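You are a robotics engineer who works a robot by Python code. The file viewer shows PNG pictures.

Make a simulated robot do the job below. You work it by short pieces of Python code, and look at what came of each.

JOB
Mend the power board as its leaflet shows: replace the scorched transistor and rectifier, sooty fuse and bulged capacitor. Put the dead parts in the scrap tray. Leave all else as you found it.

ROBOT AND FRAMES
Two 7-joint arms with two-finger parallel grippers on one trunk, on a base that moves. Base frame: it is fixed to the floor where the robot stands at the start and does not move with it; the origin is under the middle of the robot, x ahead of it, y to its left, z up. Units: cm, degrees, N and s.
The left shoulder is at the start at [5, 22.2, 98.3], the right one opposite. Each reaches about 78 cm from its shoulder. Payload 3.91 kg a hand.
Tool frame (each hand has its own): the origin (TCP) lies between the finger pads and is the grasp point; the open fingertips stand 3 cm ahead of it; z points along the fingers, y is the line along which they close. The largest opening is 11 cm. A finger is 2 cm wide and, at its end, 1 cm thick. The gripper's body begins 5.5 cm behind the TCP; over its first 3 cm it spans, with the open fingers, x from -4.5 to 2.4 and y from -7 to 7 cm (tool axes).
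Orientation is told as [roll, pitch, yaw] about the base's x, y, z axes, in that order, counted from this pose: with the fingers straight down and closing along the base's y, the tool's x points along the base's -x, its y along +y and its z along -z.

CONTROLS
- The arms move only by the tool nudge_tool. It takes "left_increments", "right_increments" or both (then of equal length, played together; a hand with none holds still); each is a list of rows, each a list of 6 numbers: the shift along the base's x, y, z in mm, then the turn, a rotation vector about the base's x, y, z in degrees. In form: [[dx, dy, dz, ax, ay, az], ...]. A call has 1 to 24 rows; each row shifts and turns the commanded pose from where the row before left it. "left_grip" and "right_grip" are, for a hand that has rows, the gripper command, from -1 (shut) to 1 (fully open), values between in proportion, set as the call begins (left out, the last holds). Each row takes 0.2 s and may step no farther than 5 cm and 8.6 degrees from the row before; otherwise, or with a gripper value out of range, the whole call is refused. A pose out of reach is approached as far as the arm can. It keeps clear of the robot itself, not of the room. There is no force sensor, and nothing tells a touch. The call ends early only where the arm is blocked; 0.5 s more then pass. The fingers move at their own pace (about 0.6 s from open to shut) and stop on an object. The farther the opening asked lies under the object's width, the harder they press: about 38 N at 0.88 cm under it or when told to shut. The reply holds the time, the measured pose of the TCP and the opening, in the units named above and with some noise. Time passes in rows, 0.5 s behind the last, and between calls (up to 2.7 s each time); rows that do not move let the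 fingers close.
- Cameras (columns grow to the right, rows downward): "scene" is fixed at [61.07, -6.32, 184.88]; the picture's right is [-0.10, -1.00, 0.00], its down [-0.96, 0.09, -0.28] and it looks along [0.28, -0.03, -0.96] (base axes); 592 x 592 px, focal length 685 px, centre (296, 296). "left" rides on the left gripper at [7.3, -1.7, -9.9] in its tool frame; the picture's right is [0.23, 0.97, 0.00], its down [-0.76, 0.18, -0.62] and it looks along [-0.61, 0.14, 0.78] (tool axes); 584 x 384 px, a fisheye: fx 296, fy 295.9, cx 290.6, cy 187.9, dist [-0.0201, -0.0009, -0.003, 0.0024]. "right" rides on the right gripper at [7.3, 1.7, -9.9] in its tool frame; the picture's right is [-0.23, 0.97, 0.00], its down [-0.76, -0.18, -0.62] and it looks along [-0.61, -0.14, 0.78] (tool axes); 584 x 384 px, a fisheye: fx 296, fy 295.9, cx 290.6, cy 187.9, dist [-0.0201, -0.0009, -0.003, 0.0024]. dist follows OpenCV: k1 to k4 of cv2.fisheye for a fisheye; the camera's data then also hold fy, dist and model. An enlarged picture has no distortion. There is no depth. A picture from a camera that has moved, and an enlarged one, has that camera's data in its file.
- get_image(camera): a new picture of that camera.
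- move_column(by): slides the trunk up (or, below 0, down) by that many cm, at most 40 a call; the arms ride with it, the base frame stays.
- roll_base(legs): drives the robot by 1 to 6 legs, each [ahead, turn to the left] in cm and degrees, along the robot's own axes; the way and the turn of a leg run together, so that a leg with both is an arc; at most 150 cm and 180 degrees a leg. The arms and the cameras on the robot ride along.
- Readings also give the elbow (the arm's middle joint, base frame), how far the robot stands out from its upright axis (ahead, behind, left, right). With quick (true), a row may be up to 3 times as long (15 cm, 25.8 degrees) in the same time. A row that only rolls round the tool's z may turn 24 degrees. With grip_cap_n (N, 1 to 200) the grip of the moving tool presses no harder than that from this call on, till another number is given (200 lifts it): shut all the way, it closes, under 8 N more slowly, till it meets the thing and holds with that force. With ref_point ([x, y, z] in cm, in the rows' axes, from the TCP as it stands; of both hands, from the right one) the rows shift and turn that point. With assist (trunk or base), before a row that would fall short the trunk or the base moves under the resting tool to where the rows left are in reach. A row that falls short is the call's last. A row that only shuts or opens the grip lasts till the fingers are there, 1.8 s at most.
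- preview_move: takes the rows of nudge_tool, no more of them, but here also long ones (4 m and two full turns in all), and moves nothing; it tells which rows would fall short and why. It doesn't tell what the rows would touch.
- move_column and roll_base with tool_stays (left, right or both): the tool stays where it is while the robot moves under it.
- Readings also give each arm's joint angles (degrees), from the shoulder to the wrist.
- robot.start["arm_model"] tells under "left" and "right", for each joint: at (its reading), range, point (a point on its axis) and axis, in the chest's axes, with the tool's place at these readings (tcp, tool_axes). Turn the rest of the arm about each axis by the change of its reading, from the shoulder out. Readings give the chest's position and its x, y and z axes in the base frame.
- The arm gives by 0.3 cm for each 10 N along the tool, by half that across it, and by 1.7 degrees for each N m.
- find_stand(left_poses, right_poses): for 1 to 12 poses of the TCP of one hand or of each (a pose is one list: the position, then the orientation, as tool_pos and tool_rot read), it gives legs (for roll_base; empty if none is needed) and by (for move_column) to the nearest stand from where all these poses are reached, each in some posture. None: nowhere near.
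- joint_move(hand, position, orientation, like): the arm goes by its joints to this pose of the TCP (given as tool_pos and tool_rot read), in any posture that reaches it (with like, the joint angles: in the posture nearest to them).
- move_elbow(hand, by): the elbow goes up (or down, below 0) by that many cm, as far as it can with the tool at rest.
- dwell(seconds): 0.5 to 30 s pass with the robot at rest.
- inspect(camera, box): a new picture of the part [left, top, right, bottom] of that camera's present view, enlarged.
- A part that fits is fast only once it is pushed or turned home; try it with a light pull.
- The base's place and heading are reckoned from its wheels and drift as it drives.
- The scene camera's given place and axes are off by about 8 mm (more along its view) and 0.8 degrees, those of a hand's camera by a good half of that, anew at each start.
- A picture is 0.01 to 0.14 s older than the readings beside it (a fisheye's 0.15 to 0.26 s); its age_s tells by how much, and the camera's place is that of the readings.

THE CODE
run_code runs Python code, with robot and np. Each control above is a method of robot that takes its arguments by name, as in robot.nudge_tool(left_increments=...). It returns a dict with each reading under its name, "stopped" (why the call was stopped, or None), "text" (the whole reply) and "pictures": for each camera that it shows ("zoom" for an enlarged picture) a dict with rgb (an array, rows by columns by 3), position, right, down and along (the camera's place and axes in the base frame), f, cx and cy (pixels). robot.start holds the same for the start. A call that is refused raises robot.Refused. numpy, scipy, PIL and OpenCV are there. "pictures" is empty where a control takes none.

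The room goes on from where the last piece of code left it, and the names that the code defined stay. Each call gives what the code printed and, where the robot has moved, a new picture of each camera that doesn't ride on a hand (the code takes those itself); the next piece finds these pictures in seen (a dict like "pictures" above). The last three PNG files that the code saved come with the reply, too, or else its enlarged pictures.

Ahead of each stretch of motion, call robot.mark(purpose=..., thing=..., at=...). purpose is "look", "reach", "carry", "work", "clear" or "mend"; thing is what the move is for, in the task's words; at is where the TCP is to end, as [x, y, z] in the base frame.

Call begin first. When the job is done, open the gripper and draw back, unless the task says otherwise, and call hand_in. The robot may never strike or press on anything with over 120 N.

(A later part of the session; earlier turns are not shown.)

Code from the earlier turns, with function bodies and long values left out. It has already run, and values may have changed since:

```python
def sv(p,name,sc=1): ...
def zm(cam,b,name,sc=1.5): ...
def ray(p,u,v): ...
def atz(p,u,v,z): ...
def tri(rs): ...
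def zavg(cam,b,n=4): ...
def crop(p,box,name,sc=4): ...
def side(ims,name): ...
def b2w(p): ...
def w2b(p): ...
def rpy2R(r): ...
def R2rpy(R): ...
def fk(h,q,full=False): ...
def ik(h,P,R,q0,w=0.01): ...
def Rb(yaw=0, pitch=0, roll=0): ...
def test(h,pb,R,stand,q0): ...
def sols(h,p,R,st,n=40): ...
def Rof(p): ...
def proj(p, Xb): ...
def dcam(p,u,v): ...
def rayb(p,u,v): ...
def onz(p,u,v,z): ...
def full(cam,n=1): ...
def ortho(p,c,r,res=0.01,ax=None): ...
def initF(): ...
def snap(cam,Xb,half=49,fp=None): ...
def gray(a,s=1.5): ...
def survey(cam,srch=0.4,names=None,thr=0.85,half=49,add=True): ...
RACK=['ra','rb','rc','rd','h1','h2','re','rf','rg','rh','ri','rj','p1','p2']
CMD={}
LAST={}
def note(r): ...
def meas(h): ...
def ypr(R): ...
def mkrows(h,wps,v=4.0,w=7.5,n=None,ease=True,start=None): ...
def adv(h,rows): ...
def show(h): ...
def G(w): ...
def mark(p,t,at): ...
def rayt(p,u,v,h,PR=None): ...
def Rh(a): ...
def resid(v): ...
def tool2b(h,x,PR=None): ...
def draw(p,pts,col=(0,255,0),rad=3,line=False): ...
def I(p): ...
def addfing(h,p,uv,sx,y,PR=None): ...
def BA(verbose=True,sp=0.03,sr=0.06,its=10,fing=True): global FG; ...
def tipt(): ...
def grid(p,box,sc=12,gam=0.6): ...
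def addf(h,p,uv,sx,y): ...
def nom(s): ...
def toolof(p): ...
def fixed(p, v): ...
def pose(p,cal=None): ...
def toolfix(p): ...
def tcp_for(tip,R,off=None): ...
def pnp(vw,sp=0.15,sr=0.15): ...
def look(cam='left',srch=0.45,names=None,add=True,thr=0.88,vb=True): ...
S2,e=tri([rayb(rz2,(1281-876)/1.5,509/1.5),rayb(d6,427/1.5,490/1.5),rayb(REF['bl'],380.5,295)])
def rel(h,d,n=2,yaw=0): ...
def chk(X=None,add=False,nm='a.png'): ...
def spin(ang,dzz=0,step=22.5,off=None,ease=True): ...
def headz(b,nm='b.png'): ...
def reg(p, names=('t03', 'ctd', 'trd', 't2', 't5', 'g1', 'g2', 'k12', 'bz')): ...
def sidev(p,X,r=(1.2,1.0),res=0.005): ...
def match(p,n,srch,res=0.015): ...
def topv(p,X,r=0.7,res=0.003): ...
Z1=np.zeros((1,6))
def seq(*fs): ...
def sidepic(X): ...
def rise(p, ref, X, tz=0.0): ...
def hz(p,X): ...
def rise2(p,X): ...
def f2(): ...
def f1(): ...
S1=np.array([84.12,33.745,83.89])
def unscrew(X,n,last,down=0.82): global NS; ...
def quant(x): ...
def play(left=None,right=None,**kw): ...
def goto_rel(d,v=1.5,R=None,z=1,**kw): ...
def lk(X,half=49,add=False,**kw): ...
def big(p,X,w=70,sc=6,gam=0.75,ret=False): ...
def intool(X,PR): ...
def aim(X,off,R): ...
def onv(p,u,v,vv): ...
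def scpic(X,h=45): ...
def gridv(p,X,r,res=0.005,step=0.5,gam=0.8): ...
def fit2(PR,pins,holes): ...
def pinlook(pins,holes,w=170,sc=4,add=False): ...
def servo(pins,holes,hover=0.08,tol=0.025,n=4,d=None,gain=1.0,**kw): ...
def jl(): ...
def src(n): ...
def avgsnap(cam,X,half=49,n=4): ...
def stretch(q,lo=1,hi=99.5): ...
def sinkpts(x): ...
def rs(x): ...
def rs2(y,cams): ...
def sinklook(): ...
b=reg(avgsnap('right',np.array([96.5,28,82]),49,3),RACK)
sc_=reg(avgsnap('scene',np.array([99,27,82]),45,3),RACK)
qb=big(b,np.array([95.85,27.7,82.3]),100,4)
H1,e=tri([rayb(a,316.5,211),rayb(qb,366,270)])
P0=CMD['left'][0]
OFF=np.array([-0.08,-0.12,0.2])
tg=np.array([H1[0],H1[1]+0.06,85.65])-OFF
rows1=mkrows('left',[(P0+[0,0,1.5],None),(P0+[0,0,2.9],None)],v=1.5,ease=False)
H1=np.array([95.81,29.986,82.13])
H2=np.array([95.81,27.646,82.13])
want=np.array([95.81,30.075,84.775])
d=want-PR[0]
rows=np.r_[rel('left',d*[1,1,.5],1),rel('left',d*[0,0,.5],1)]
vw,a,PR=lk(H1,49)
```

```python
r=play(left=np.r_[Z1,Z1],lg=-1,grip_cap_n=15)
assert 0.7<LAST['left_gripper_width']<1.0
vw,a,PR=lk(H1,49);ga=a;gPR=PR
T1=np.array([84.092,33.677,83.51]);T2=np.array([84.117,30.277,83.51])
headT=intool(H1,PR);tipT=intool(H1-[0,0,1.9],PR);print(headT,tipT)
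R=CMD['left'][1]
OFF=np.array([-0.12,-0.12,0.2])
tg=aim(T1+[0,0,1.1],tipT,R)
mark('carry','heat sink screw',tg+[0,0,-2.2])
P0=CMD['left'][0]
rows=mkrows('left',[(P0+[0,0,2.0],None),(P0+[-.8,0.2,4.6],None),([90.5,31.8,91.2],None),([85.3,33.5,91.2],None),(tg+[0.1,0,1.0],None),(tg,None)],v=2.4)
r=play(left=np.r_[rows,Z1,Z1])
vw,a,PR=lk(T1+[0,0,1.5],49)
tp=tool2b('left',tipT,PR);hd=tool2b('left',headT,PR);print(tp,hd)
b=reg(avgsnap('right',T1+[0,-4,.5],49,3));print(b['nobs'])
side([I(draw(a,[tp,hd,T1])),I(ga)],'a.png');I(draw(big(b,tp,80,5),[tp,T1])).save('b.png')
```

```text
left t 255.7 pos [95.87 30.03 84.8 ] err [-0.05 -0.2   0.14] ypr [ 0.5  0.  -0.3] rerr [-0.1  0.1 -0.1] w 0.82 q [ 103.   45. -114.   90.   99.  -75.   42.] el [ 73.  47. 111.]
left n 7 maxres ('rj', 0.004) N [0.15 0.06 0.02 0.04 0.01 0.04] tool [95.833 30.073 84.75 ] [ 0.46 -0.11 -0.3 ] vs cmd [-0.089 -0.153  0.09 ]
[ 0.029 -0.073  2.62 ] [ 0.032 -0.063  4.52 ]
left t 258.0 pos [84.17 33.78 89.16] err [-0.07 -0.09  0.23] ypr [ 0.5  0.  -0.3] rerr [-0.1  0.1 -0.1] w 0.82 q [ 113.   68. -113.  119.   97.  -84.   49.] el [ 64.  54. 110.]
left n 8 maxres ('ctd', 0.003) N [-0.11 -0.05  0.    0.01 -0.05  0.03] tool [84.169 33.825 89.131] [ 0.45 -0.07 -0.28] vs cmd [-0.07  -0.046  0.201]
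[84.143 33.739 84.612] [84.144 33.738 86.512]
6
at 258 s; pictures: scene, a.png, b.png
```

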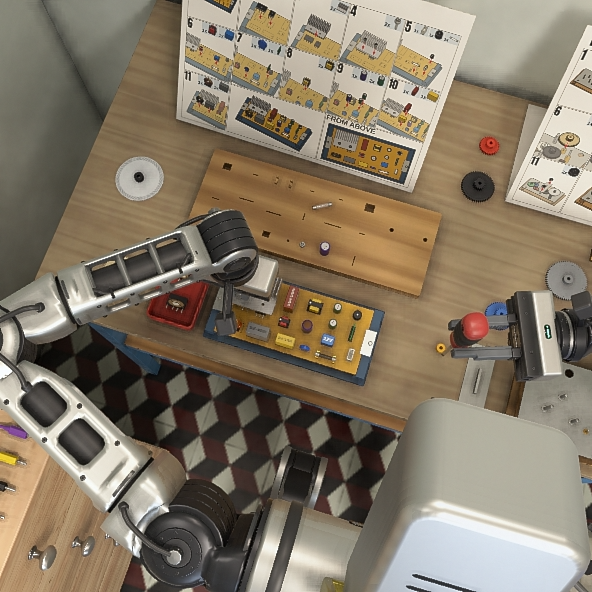

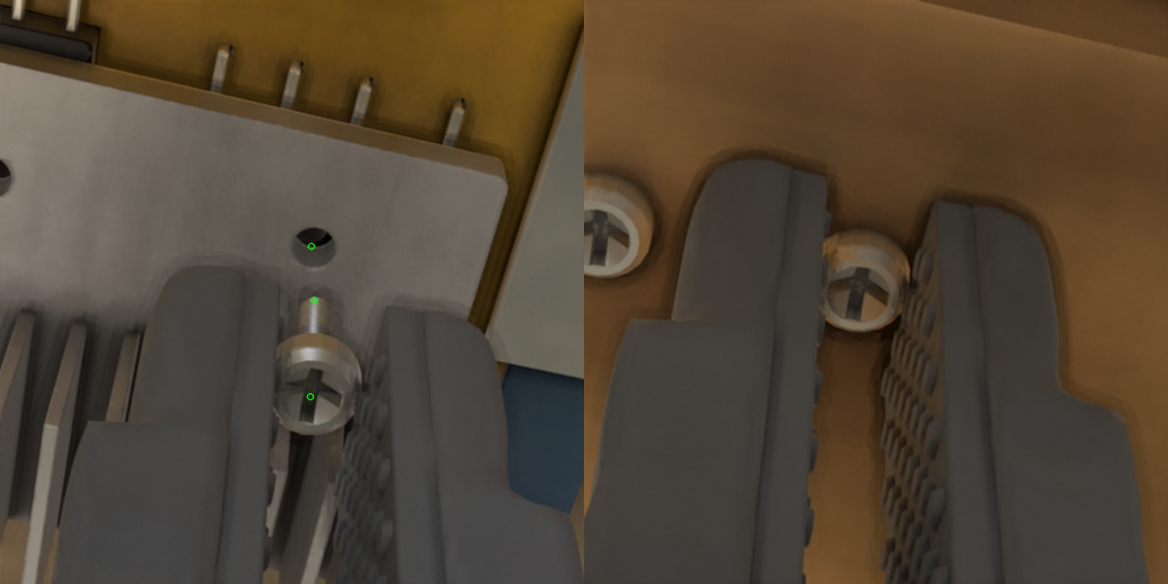

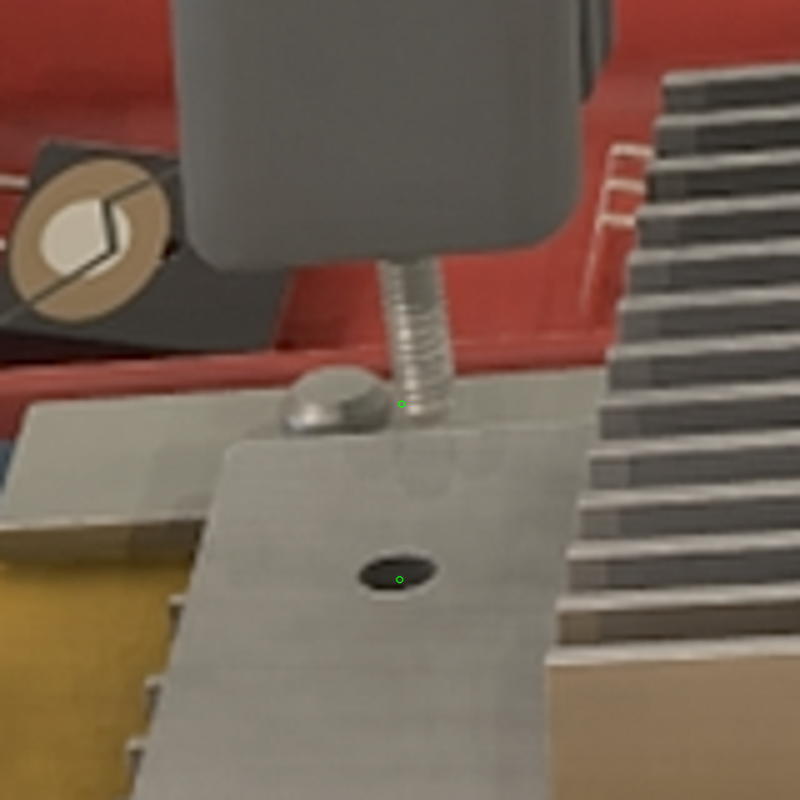

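```python
qb=big(b,tp,80,5)
qa=big(fixed(dict(avgsnap('left',T1+[0,0,1.5],49,3),**{k:a[k] for k in ['position','right','down','along']}),vw),tp,110,4)
I(draw(qa,[tp,T1])).save('a.png')
print('tip R',onv(qb,427,412,33.76),'shank top',onv(qb,412,262,33.76))
print('hole',tri([rayb(a,314,246.5),rayb(qb,398,572)]))
print('head',onz(a,314,396,hd[2]))
```

```text
tip R [84.28  33.76  84.542] shank top [84.235 33.76  85.491]
hole (array([84.076, 33.702, 83.544]), [0.005345232351805882, 0.005345232351805527])
head [84.129 33.768 86.512]
at 258 s; pictures: a.png
```

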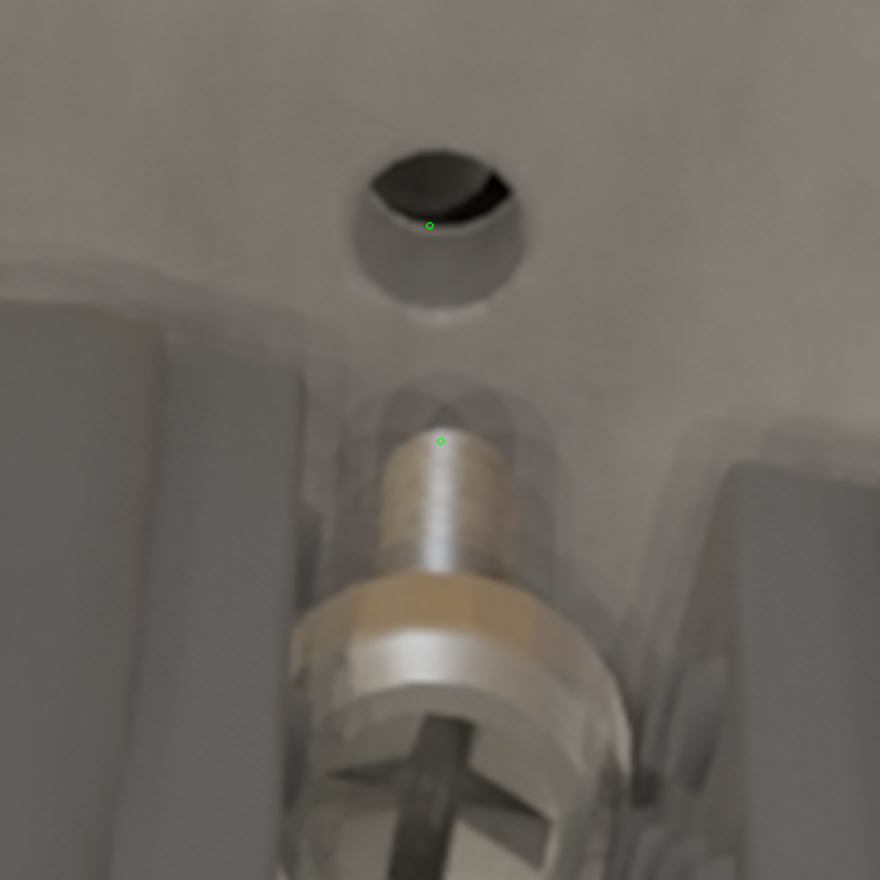

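```python
tipX,e=tri([rayb(qa,447,480),rayb(qb,427,412)]);print(tipX,e)
tipT=intool(tipX,PR);headT=intool(onz(a,314,396,tipX[2]+1.89),PR);print(tipT,headT)
T1=np.array([84.08,33.69,83.52])
mv=T1+[0,0,0.12]-tipX
r=play(left=np.r_[rel('left',mv*[1,1,.7],1),rel('left',mv*[0,0,.3],1),Z1,Z1],quiet=True)
def scrlook(T):
    vw,a,PR=lk(T+[0,0,.5],49);tp=tool2b('left',tipT,PR);hd=tool2b('left',headT,PR);print('tip rel',tp-T,'head rel',hd-T)
    b=reg(snap('right',T+[0,-4,.5],49))
    side([I(draw(big(a,T+[0,0,.5],100,3),[tp,T,hd])),I(draw(big(b,T+[0,0,.3],60,5),[tp,T]))],'a.png');return a,b,PR,tp,hd
a,b,PR,tp,hd=scrlook(T1)
```

```text
[84.281 33.784 84.532] [0.003867196194173711, 0.003867196194191743]
[-0.105 -0.018  4.6  ] [-0.007 -0.033  2.709]
left n 8 maxres ('t03', 0.003) N [-0.03 -0.04 -0.05 -0.04  0.03  0.04] tool [83.874 33.632 88.237] [ 0.42 -0.09 -0.26] vs cmd [-0.167 -0.143  0.197]
tip rel [-0.093 -0.097  0.118] head rel [-0.194 -0.103  2.008]
at 259 s; pictures: scene, a.png
```

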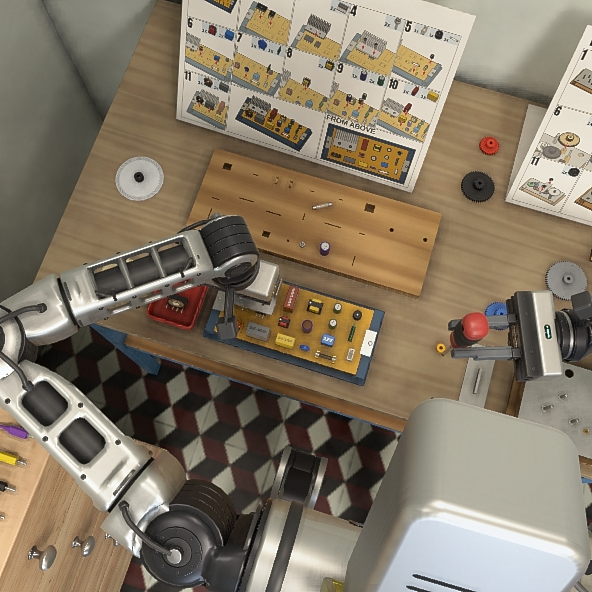

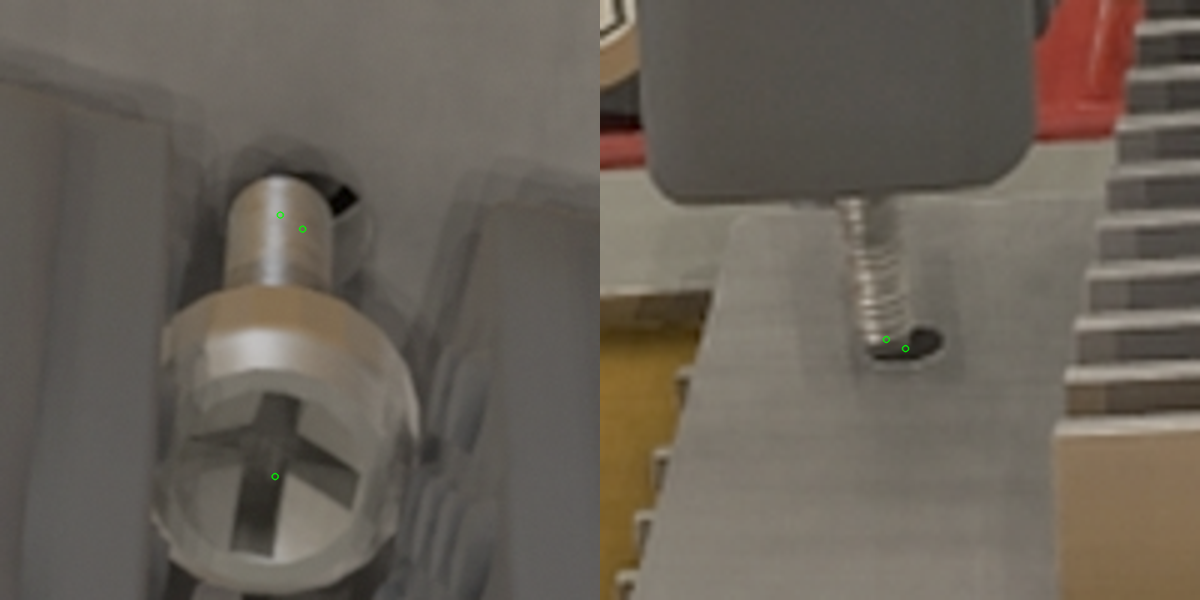

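```python
r=play(left=np.r_[rel('left',[0.09,0.09,-0.03],1),Z1,Z1],quiet=True)
a,b,PR,tp,hd=scrlook(T1)
if np.hypot(*(tp-T1)[:2])<0.05:
    r=play(left=np.r_[rel('left',[0.02,0,-0.4],1),Z1,Z1],quiet=True)
    a,b,PR,tp,hd=scrlook(T1)
```

```text
left n 8 maxres ('bz', 0.003) N [-0.02 -0.06 -0.08 -0.04  0.    0.08] tool [84.032 33.724 88.185] [ 0.48 -0.02 -0.31] vs cmd [-0.099 -0.144  0.175]
tip rel [ 0.06  -0.008  0.066] head rel [-0.039 -0.013  1.956]
at 260 s; pictures: scene, a.png
```

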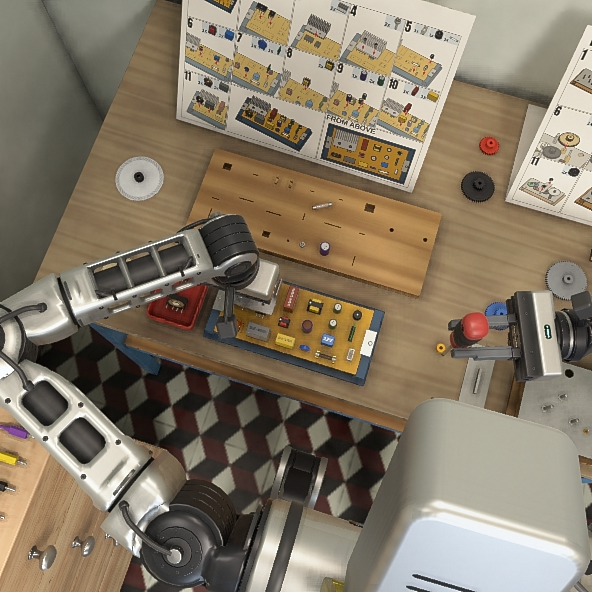

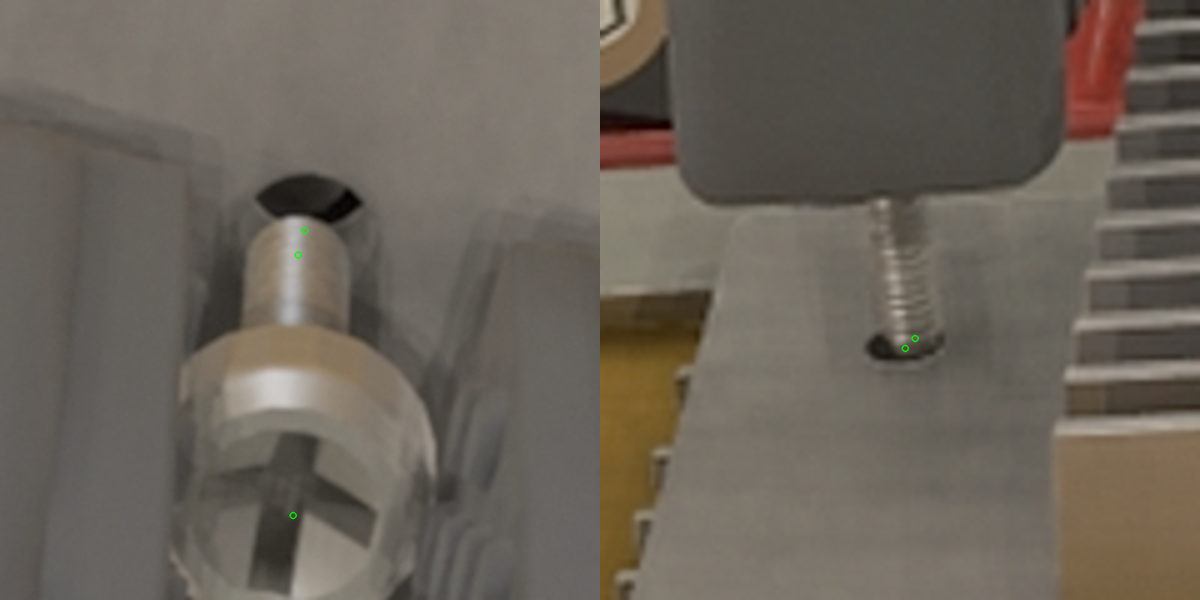

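```python
mark('work','heat sink screw',[84.05,33.72,86.9])
r=play(left=np.r_[rel('left',[-0.05,0,0],1),rel('left',[0,0,-0.38],1),Z1,Z1],quiet=True)
a,b,PR,tp,hd=scrlook(T1)
```

```text
left n 8 maxres ('bz', 0.003) N [ 0.03 -0.05 -0.03  0.05  0.13  0.03] tool [84.027 33.699 87.805] [ 0.44 -0.04 -0.31] vs cmd [-0.05  -0.169  0.175]
tip rel [ 0.056 -0.034 -0.314] head rel [-0.043 -0.039  1.576]
at 261 s; pictures: scene, a.png
```

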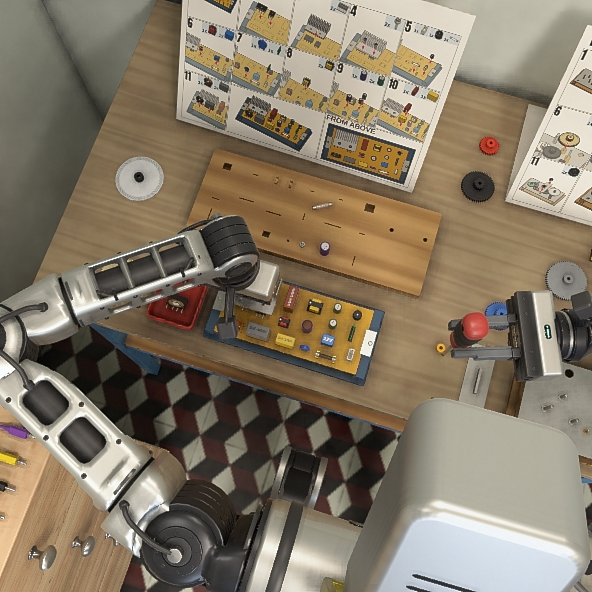

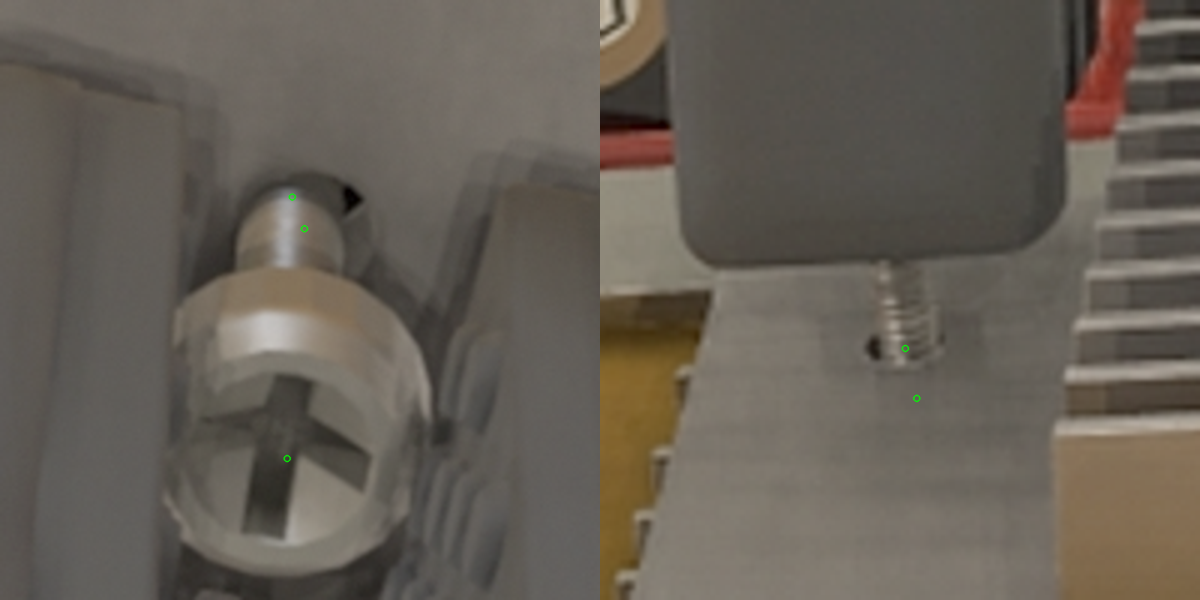

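```python
r=play(left=np.r_[rel('left',[0,0,-0.42],1),Z1,Z1],quiet=True)
a,b,PR,tp,hd=scrlook(T1)
off=PR[0]-CMD['left'][0]
```

```text
left n 8 maxres ('k12', 0.004) N [ 0.11  0.03 -0.02 -0.01 -0.06  0.03] tool [84.028 33.692 87.358] [ 0.46 -0.06 -0.28] vs cmd [-0.05  -0.175  0.148]
tip rel [ 0.058 -0.038 -0.762] head rel [-0.042 -0.044  1.128]
at 261 s; pictures: scene, a.png
```

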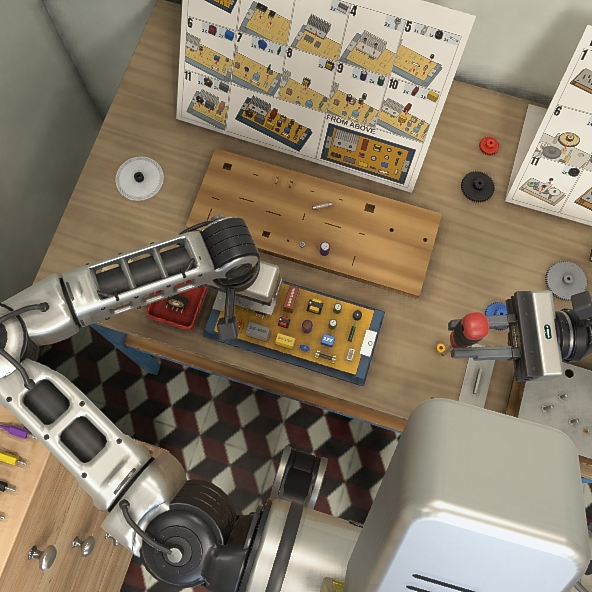

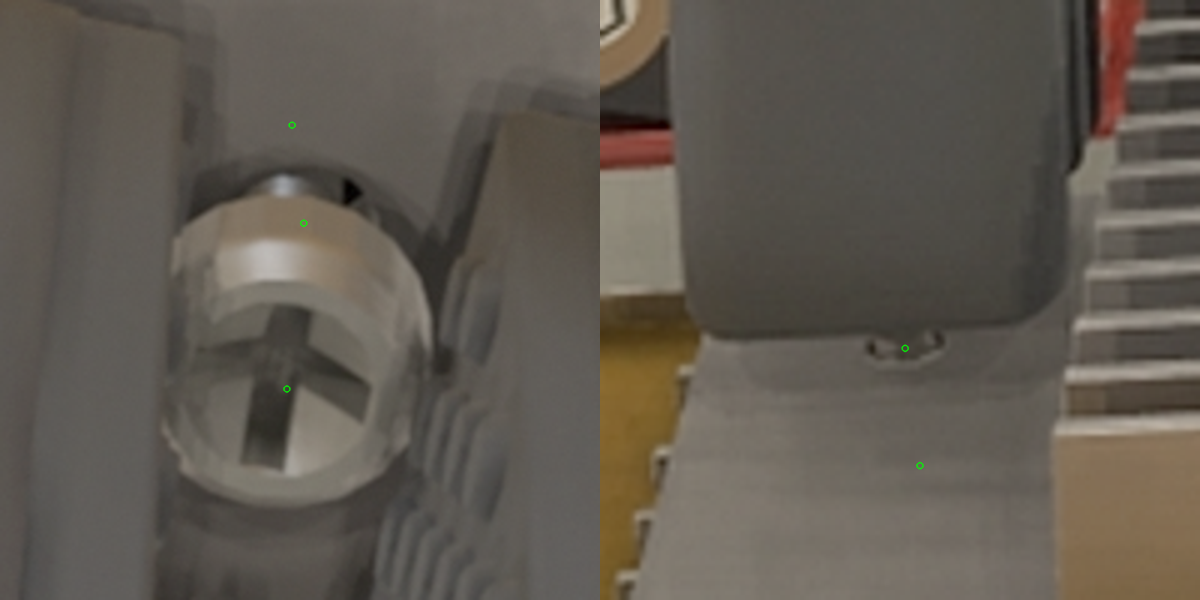

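```python
r=play(left=np.r_[rel('left',[0.04,0.03,-0.42],1),Z1,Z1],quiet=True)
a,b,PR,tp,hd=scrlook(T1)
```

```text
left n 8 maxres ('bz', 0.003) N [-0.03 -0.11 -0.05  0.02  0.03  0.01] tool [84.044 33.748 86.924] [ 0.44 -0.17 -0.28] vs cmd [-0.075 -0.148  0.134]
tip rel [ 0.083  0.018 -1.195] head rel [-0.02   0.012  0.695]
at 262 s; pictures: scene, a.png
```

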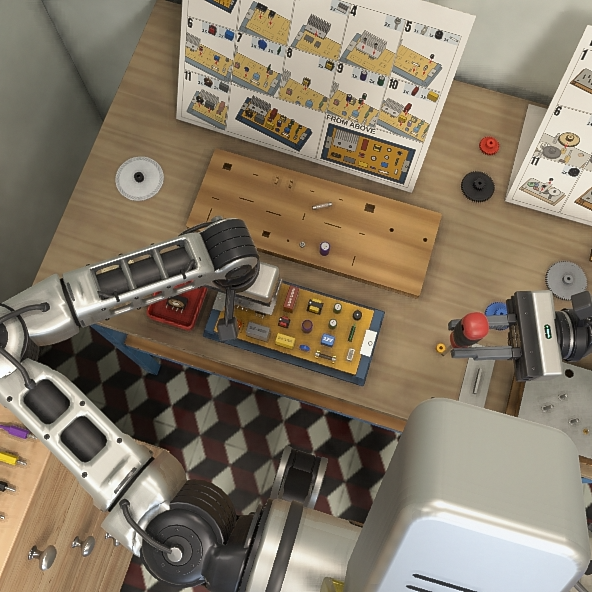

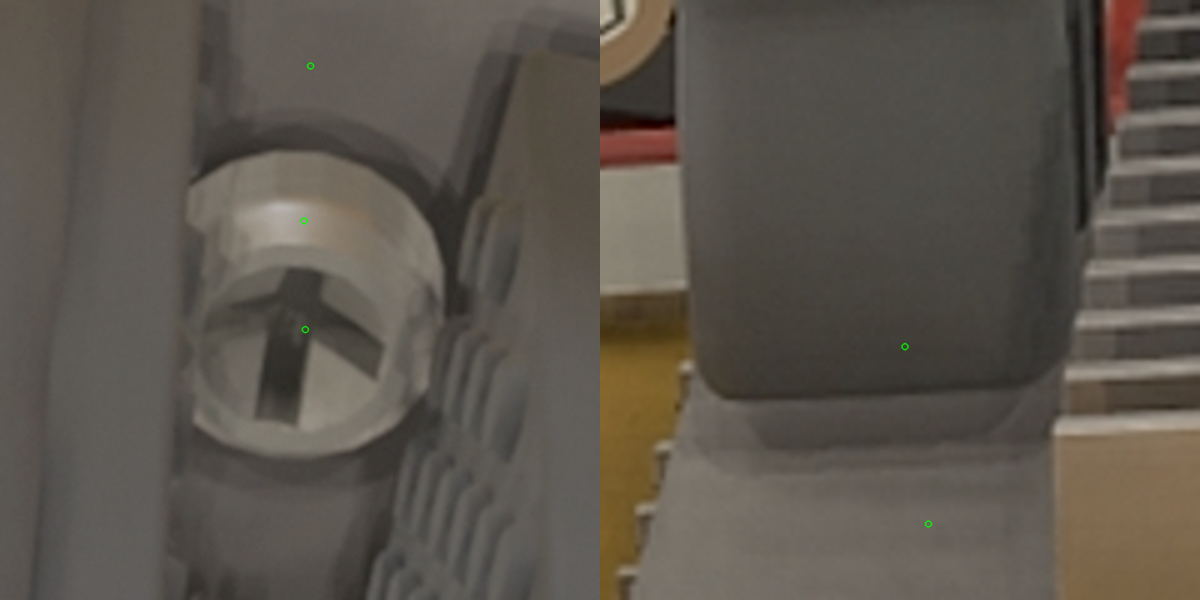

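```python
mark('clear','heat sink screw',[84.1,33.7,89.8])
P0=CMD['left'][0]
r=play(left=np.r_[Z1,Z1,mkrows('left',[(P0+[0,0,1.2],None),(P0+[0,0,2.9],None)],v=1.5),Z1,Z1],lg=G(1.35))
vw,a,PR=lk(T1+[0,0,.5],40)
b=reg(avgsnap('right',T1+[0,-4,.5],49,3))
qa=big(a,T1+[0,0,.7],100,3);qb=big(b,T1+[0,0,.5],60,5)
side([I(qa),I(qb)],'a.png');print(rise2(b,S1),S1,S2)
```

```text
left t 263.7 pos [84.06 33.78 89.83] err [-0.06 -0.11  0.14] ypr [ 0.6 -0.1 -0.3] rerr [-0.1 -0.   0. ] w 1.31 q [ 116.   68. -114.  120.   98.  -84.   49.] el [ 63.  54. 111.]
left n 8 maxres ('ctd', 0.003) N [ 0.01 -0.02 -0.07 -0.01  0.03  0.04] tool [83.951 33.77  89.734] [ 0.47 -0.21 -0.28] vs cmd [-0.168 -0.126  0.044]
(0.285, -0.05, 0.83) [84.12  33.745 83.89 ] [84.132 30.304 83.872]
at 264 s; pictures: scene, a.png
```

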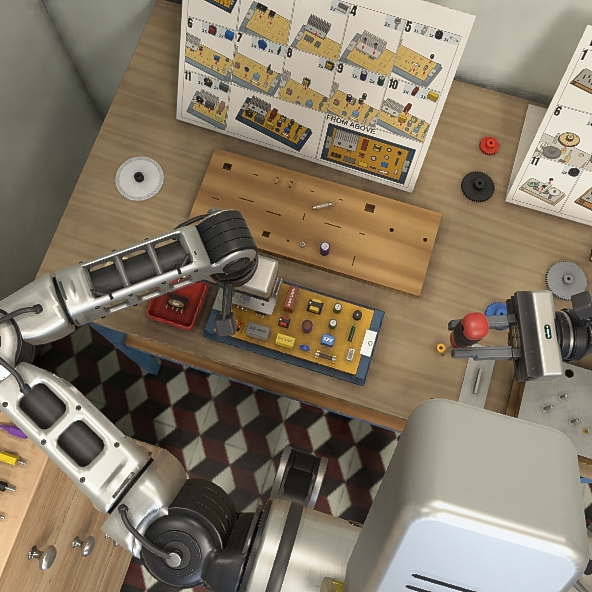

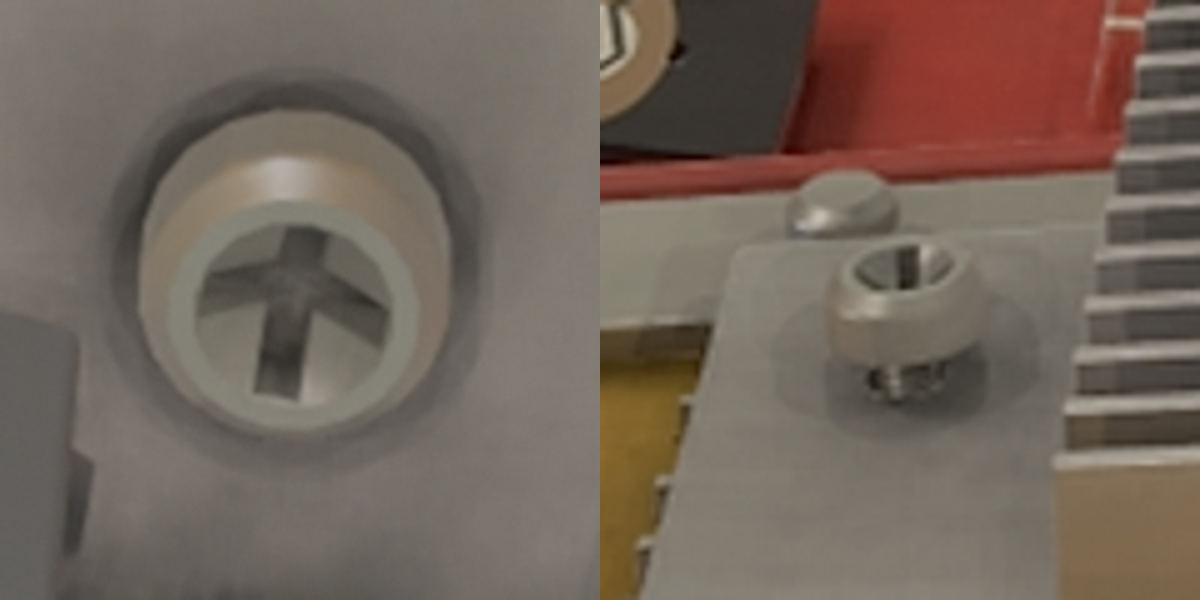

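```python
print(tri([rayb(qa,292,314),rayb(qb,305,268)]))
OFF=np.array([-0.1,-0.14,0.11])
want=np.array([95.81,H2[1]+0.075,84.765])
tg=want+[0,0,0.75]-OFF
mark('reach','heat sink screw',want)
rows=mkrows('left',[([88.8,31.2,89.9],None),([94.6,28.5,88.6],None),(tg+[-.1,0.05,1.2],None),(tg,None)],v=2.6)
r=play(left=np.r_[rows,Z1,Z1],quiet=True)
vw,a,PR=lk(H2,49)
d=want-PR[0]
r=play(left=np.r_[rel('left',d*[1,1,.5],1),rel('left',d*[0,0,.5],1),Z1,Z1],quiet=True)
vw,a,PR=lk(H2,49);print(want-PR[0])
gridv(a,H2,(1.6,3.2),0.005).save('b.png')
```

```text
(array([84.11, 33.67, 84.26]), [0.006807283716674137, 0.006807283716673348])
left n 7 maxres ('rg', 0.004) N [-0.05 -0.05  0.09  0.06 -0.01  0.03] tool [95.6   27.845 85.552] [ 0.43 -0.11 -0.28] vs cmd [-0.313 -0.02   0.142]
left n 6 maxres ('rb', 0.002) N [ 0.01  0.02 -0.02  0.04 -0.03  0.01] tool [95.851 27.651 84.782] [ 0.48 -0.21 -0.26] vs cmd [-0.269 -0.084  0.162]
[-0.041  0.07  -0.017]
at 267 s; pictures: scene, b.png
```

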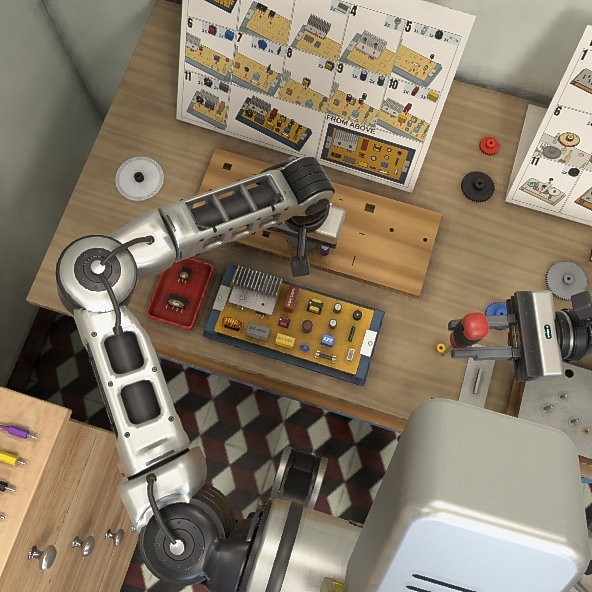

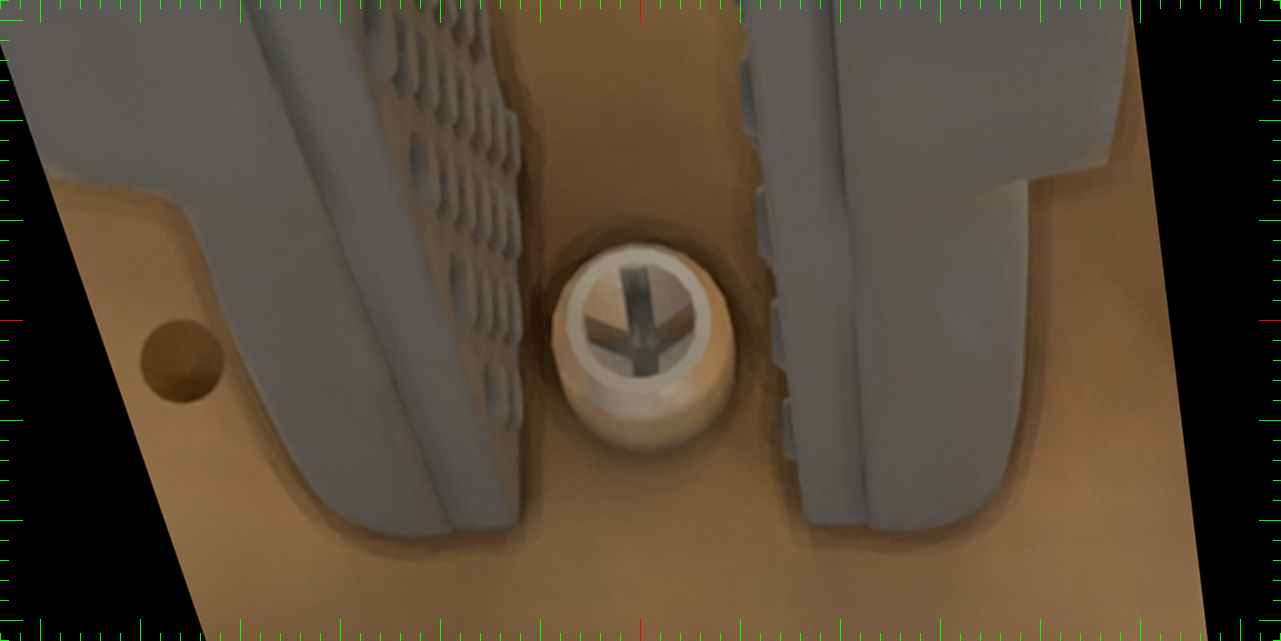

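```python
r=play(left=np.r_[rel('left',[0,0.06,-0.02],1),Z1],lg=-1,grip_cap_n=15)
assert 0.7<LAST['left_gripper_width']<1.0
vw,a,PR=lk(H2,49);ga=a;gPR=PR
headT=intool(H2,PR);headT[1]=-0.04;tipT=headT+[0,0,1.9];print(headT,tipT)
T2=np.array([84.105,30.29,83.52])
R=CMD['left'][1]
OFF=np.array([-0.1,-0.1,0.18])
tg=aim(T2+[0,0,0.9],tipT,R)
mark('carry','heat sink screw',tg+[0,0,-2.0])
P0=CMD['left'][0]
rows=np.r_[rel('left',[0,0,0.6],1),rel('left',[0,0,1.4],1),rel('left',[0,0,1.2],1),
 mkrows('left',[(P0+[-1.0,0.2,5.2],None),([90.5,28.8,91.2],None),([85.3,30.2,91.2],None),(tg+[0.1,0,1.1],None),(tg,None)],v=2.4,start=(P0+[0,0,3.2],R))]
r=play(left=np.r_[rows,Z1,Z1])
vw,a,PR=lk(T2+[0,0,1.3],49)
tp=tool2b('left',tipT,PR);hd=tool2b('left',headT,PR);print(tp,hd)
b=reg(avgsnap('right',T2+[0,-3,.5],49,3));print(b['nobs'])
qb=big(b,tp,80,5);qa=big(a,tp+[0,0,.5],133,3)
I(draw(qa,[tp,hd,T2])).save('a.png');I(draw(qb,[tp,T2])).save('b.png')
```

```text
left t 267.5 pos [96.05 27.65 84.8 ] err [-0.06 -0.15  0.2 ] ypr [ 0.6 -0.1 -0.2] rerr [-0. -0.  0.] w 0.81 q [ 102.   42. -112.   90.   99.  -76.   45.] el [ 74.  46. 111.]
left n 6 maxres ('rd', 0.003) N [ 0.02  0.03 -0.08 -0.04  0.08  0.02] tool [95.937 27.653 84.73 ] [ 0.49 -0.18 -0.19] vs cmd [-0.179 -0.145  0.13 ]
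[ 0.135 -0.04   2.6  ] [ 0.135 -0.04   4.5  ]
left t 270.2 pos [84.32 30.41 88.91] err [-0.02 -0.03  0.17] ypr [ 0.6 -0.1 -0.2] rerr [-0. -0.  0.] w 0.81 q [ 113.   62. -113.  120.   97.  -82.   55.] el [ 66.  53. 112.]
left n 8 maxres ('k12', 0.004) N [-0.02 -0.05 -0.16 -0.02 -0.07  0.01] tool [84.243 30.481 88.985] [ 0.46 -0.24 -0.21] vs cmd [-0.091  0.035  0.245]
[84.128 30.424 84.485] [84.12  30.43  86.385]
6
at 270 s; pictures: scene, a.png, b.png
```

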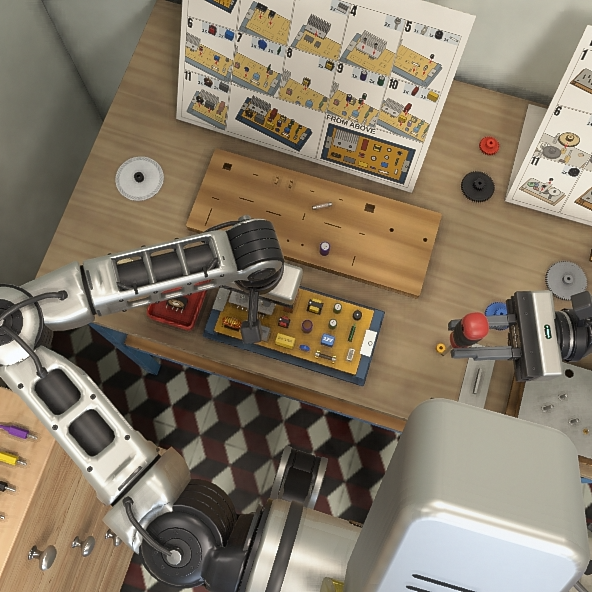

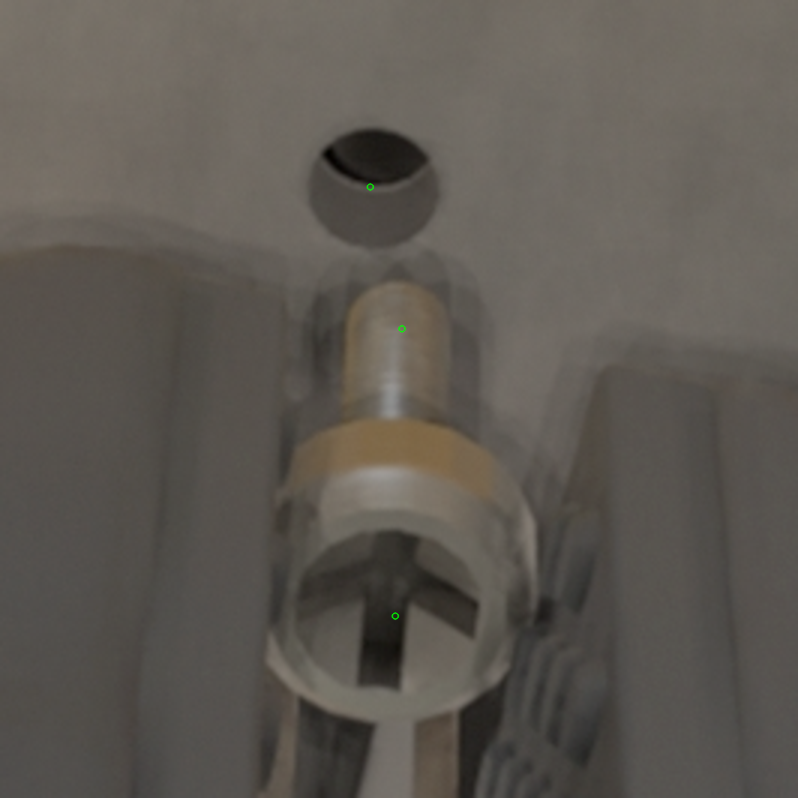

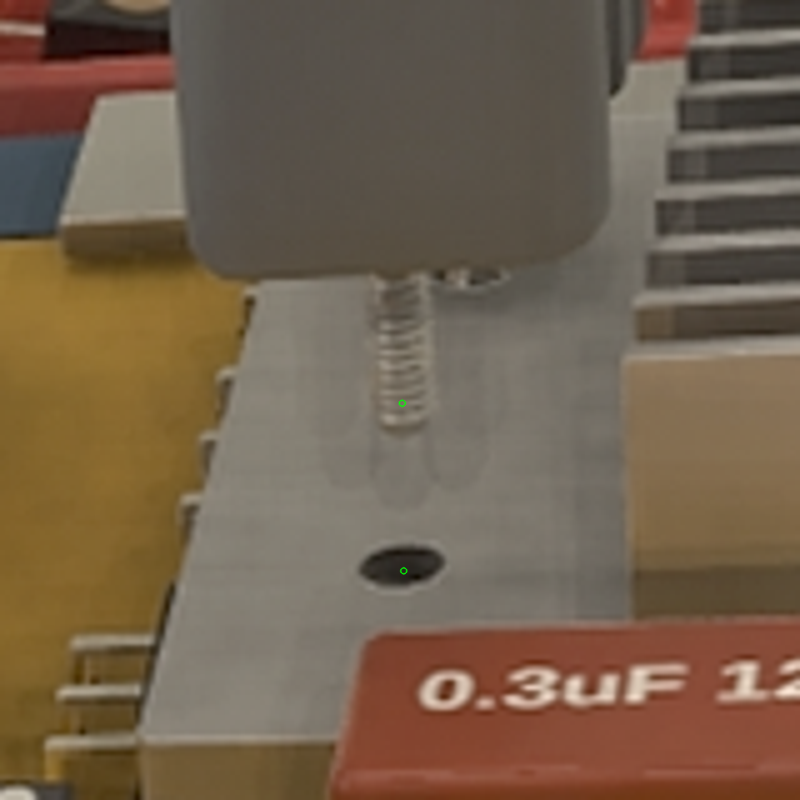

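```python
tipX,e=tri([rayb(qa,398,322),rayb(qb,404,424)]);print(tipX,e)
print('hole',tri([rayb(qa,373,187),rayb(qb,402,566)]))
tipT=intool(tipX,PR);headT=intool(onz(qa,388,608,86.33),PR);print(tipT,headT)
T2=np.array([84.105,30.30,83.53])
mv=T2+[0,0,0.13]-tipX+[0,0.04,0]
r=play(left=np.r_[rel('left',mv*[1,1,.7],1),rel('left',mv*[0,0,.3],1),Z1,Z1],quiet=True)
a,b,PR,tp,hd=scrlook(T2)
```

```text
[84.145 30.409 84.375] [0.015015951300186086, 0.015015951300176042]
hole (array([84.094, 30.298, 83.545]), [0.00260649053947457, 0.0026064905394523005])
[ 0.118 -0.054  4.609] [ 0.127 -0.062  2.654]
left n 8 maxres ('t5', 0.004) N [-0.07 -0.1  -0.01 -0.02  0.04 -0.03] tool [84.213 30.271 88.072] [ 0.53 -0.19 -0.22] vs cmd [-0.086 -0.105  0.052]
tip rel [ 0.006 -0.101 -0.067] head rel [-0.009 -0.102  1.888]
at 271 s; pictures: scene, a.png
```

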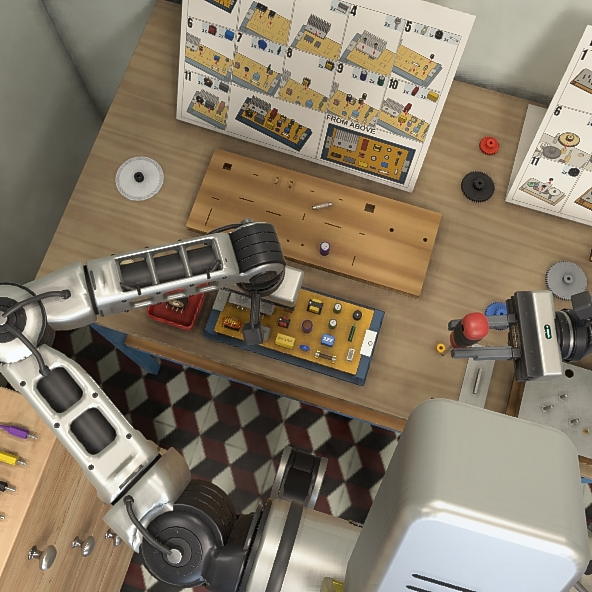

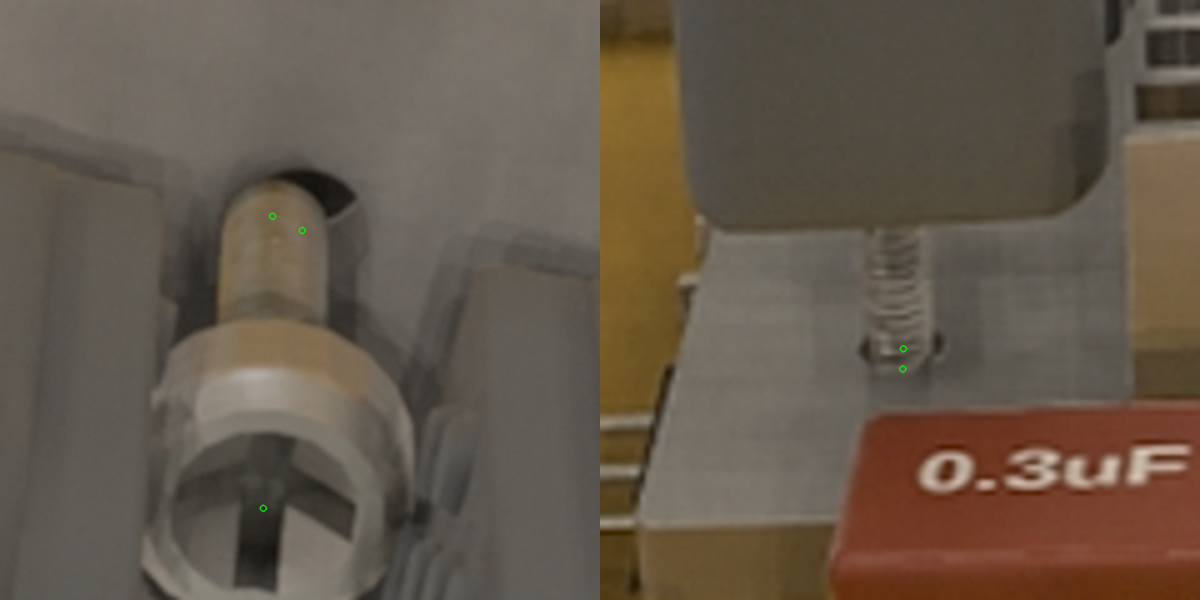

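```python
mark('work','heat sink screw',[84.2,30.37,86.9])
r=play(left=np.r_[rel('left',[0,0.11,0.0],1),Z1,Z1],quiet=True)
a,b,PR,tp,hd=scrlook(T2)
if np.hypot(*(tp-T2)[:2])<0.06:
    o0=(PR[0]-CMD['left'][0])[2]
    r=play(left=np.r_[rel('left',[0,0,-0.3],1),rel('left',[0,0,-0.35],1),Z1,Z1],quiet=True)
    a,b,PR,tp,hd=scrlook(T2)
```

```text
left n 8 maxres ('t5', 0.004) N [ 0.03 -0.09  0.02  0.01  0.05 -0.  ] tool [84.196 30.364 88.084] [ 0.49 -0.27 -0.22] vs cmd [-0.1   -0.12   0.064]
tip rel [-0.004 -0.009 -0.056] head rel [-0.022 -0.009  1.899]
left n 8 maxres ('t5', 0.004) N [ 0.09  0.02  0.05 -0.06  0.11 -0.02] tool [84.212 30.367 87.543] [ 0.49 -0.23 -0.23] vs cmd [-0.085 -0.117  0.173]
tip rel [ 0.008 -0.007 -0.596] head rel [-0.008 -0.007  1.359]
at 273 s; pictures: scene, a.png
```

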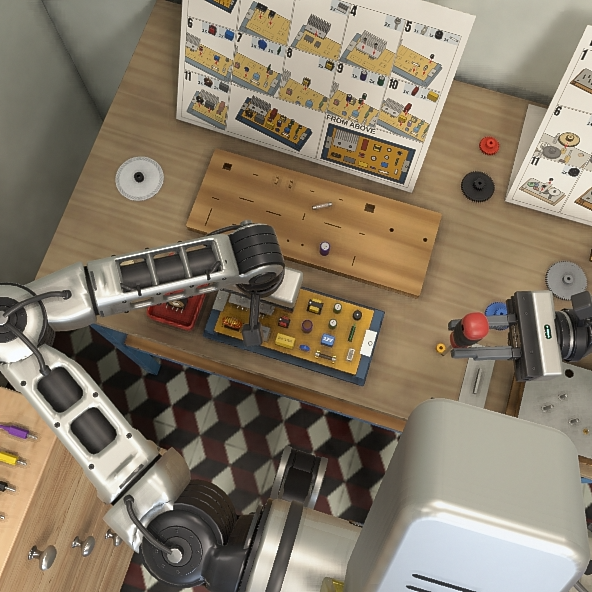

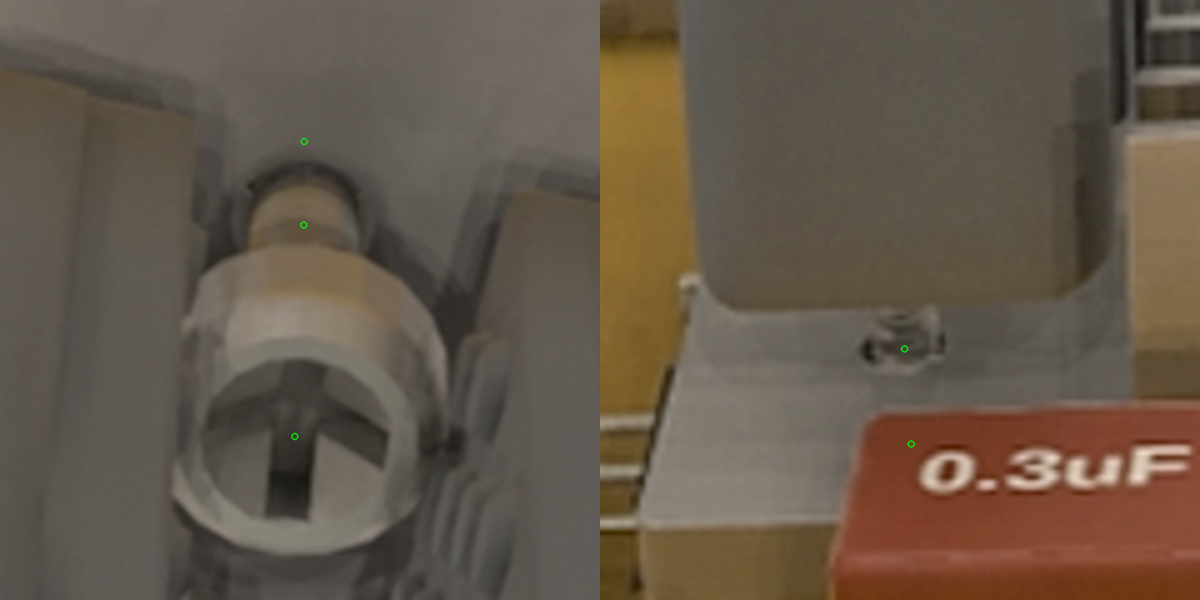

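```python
r=play(left=np.r_[rel('left',[0,0,-0.3],1),rel('left',[0,0,-0.27],1),Z1,Z1],quiet=True)
a,b,PR,tp,hd=scrlook(T2)
```

```text
left n 8 maxres ('t03', 0.002) N [ 0.04 -0.05 -0.04 -0.01  0.   -0.02] tool [84.178 30.352 86.927] [ 0.45 -0.28 -0.32] vs cmd [-0.118 -0.132  0.127]
tip rel [-0.021 -0.029 -1.212] head rel [-0.04  -0.026  0.743]
at 274 s; pictures: scene, a.png
```

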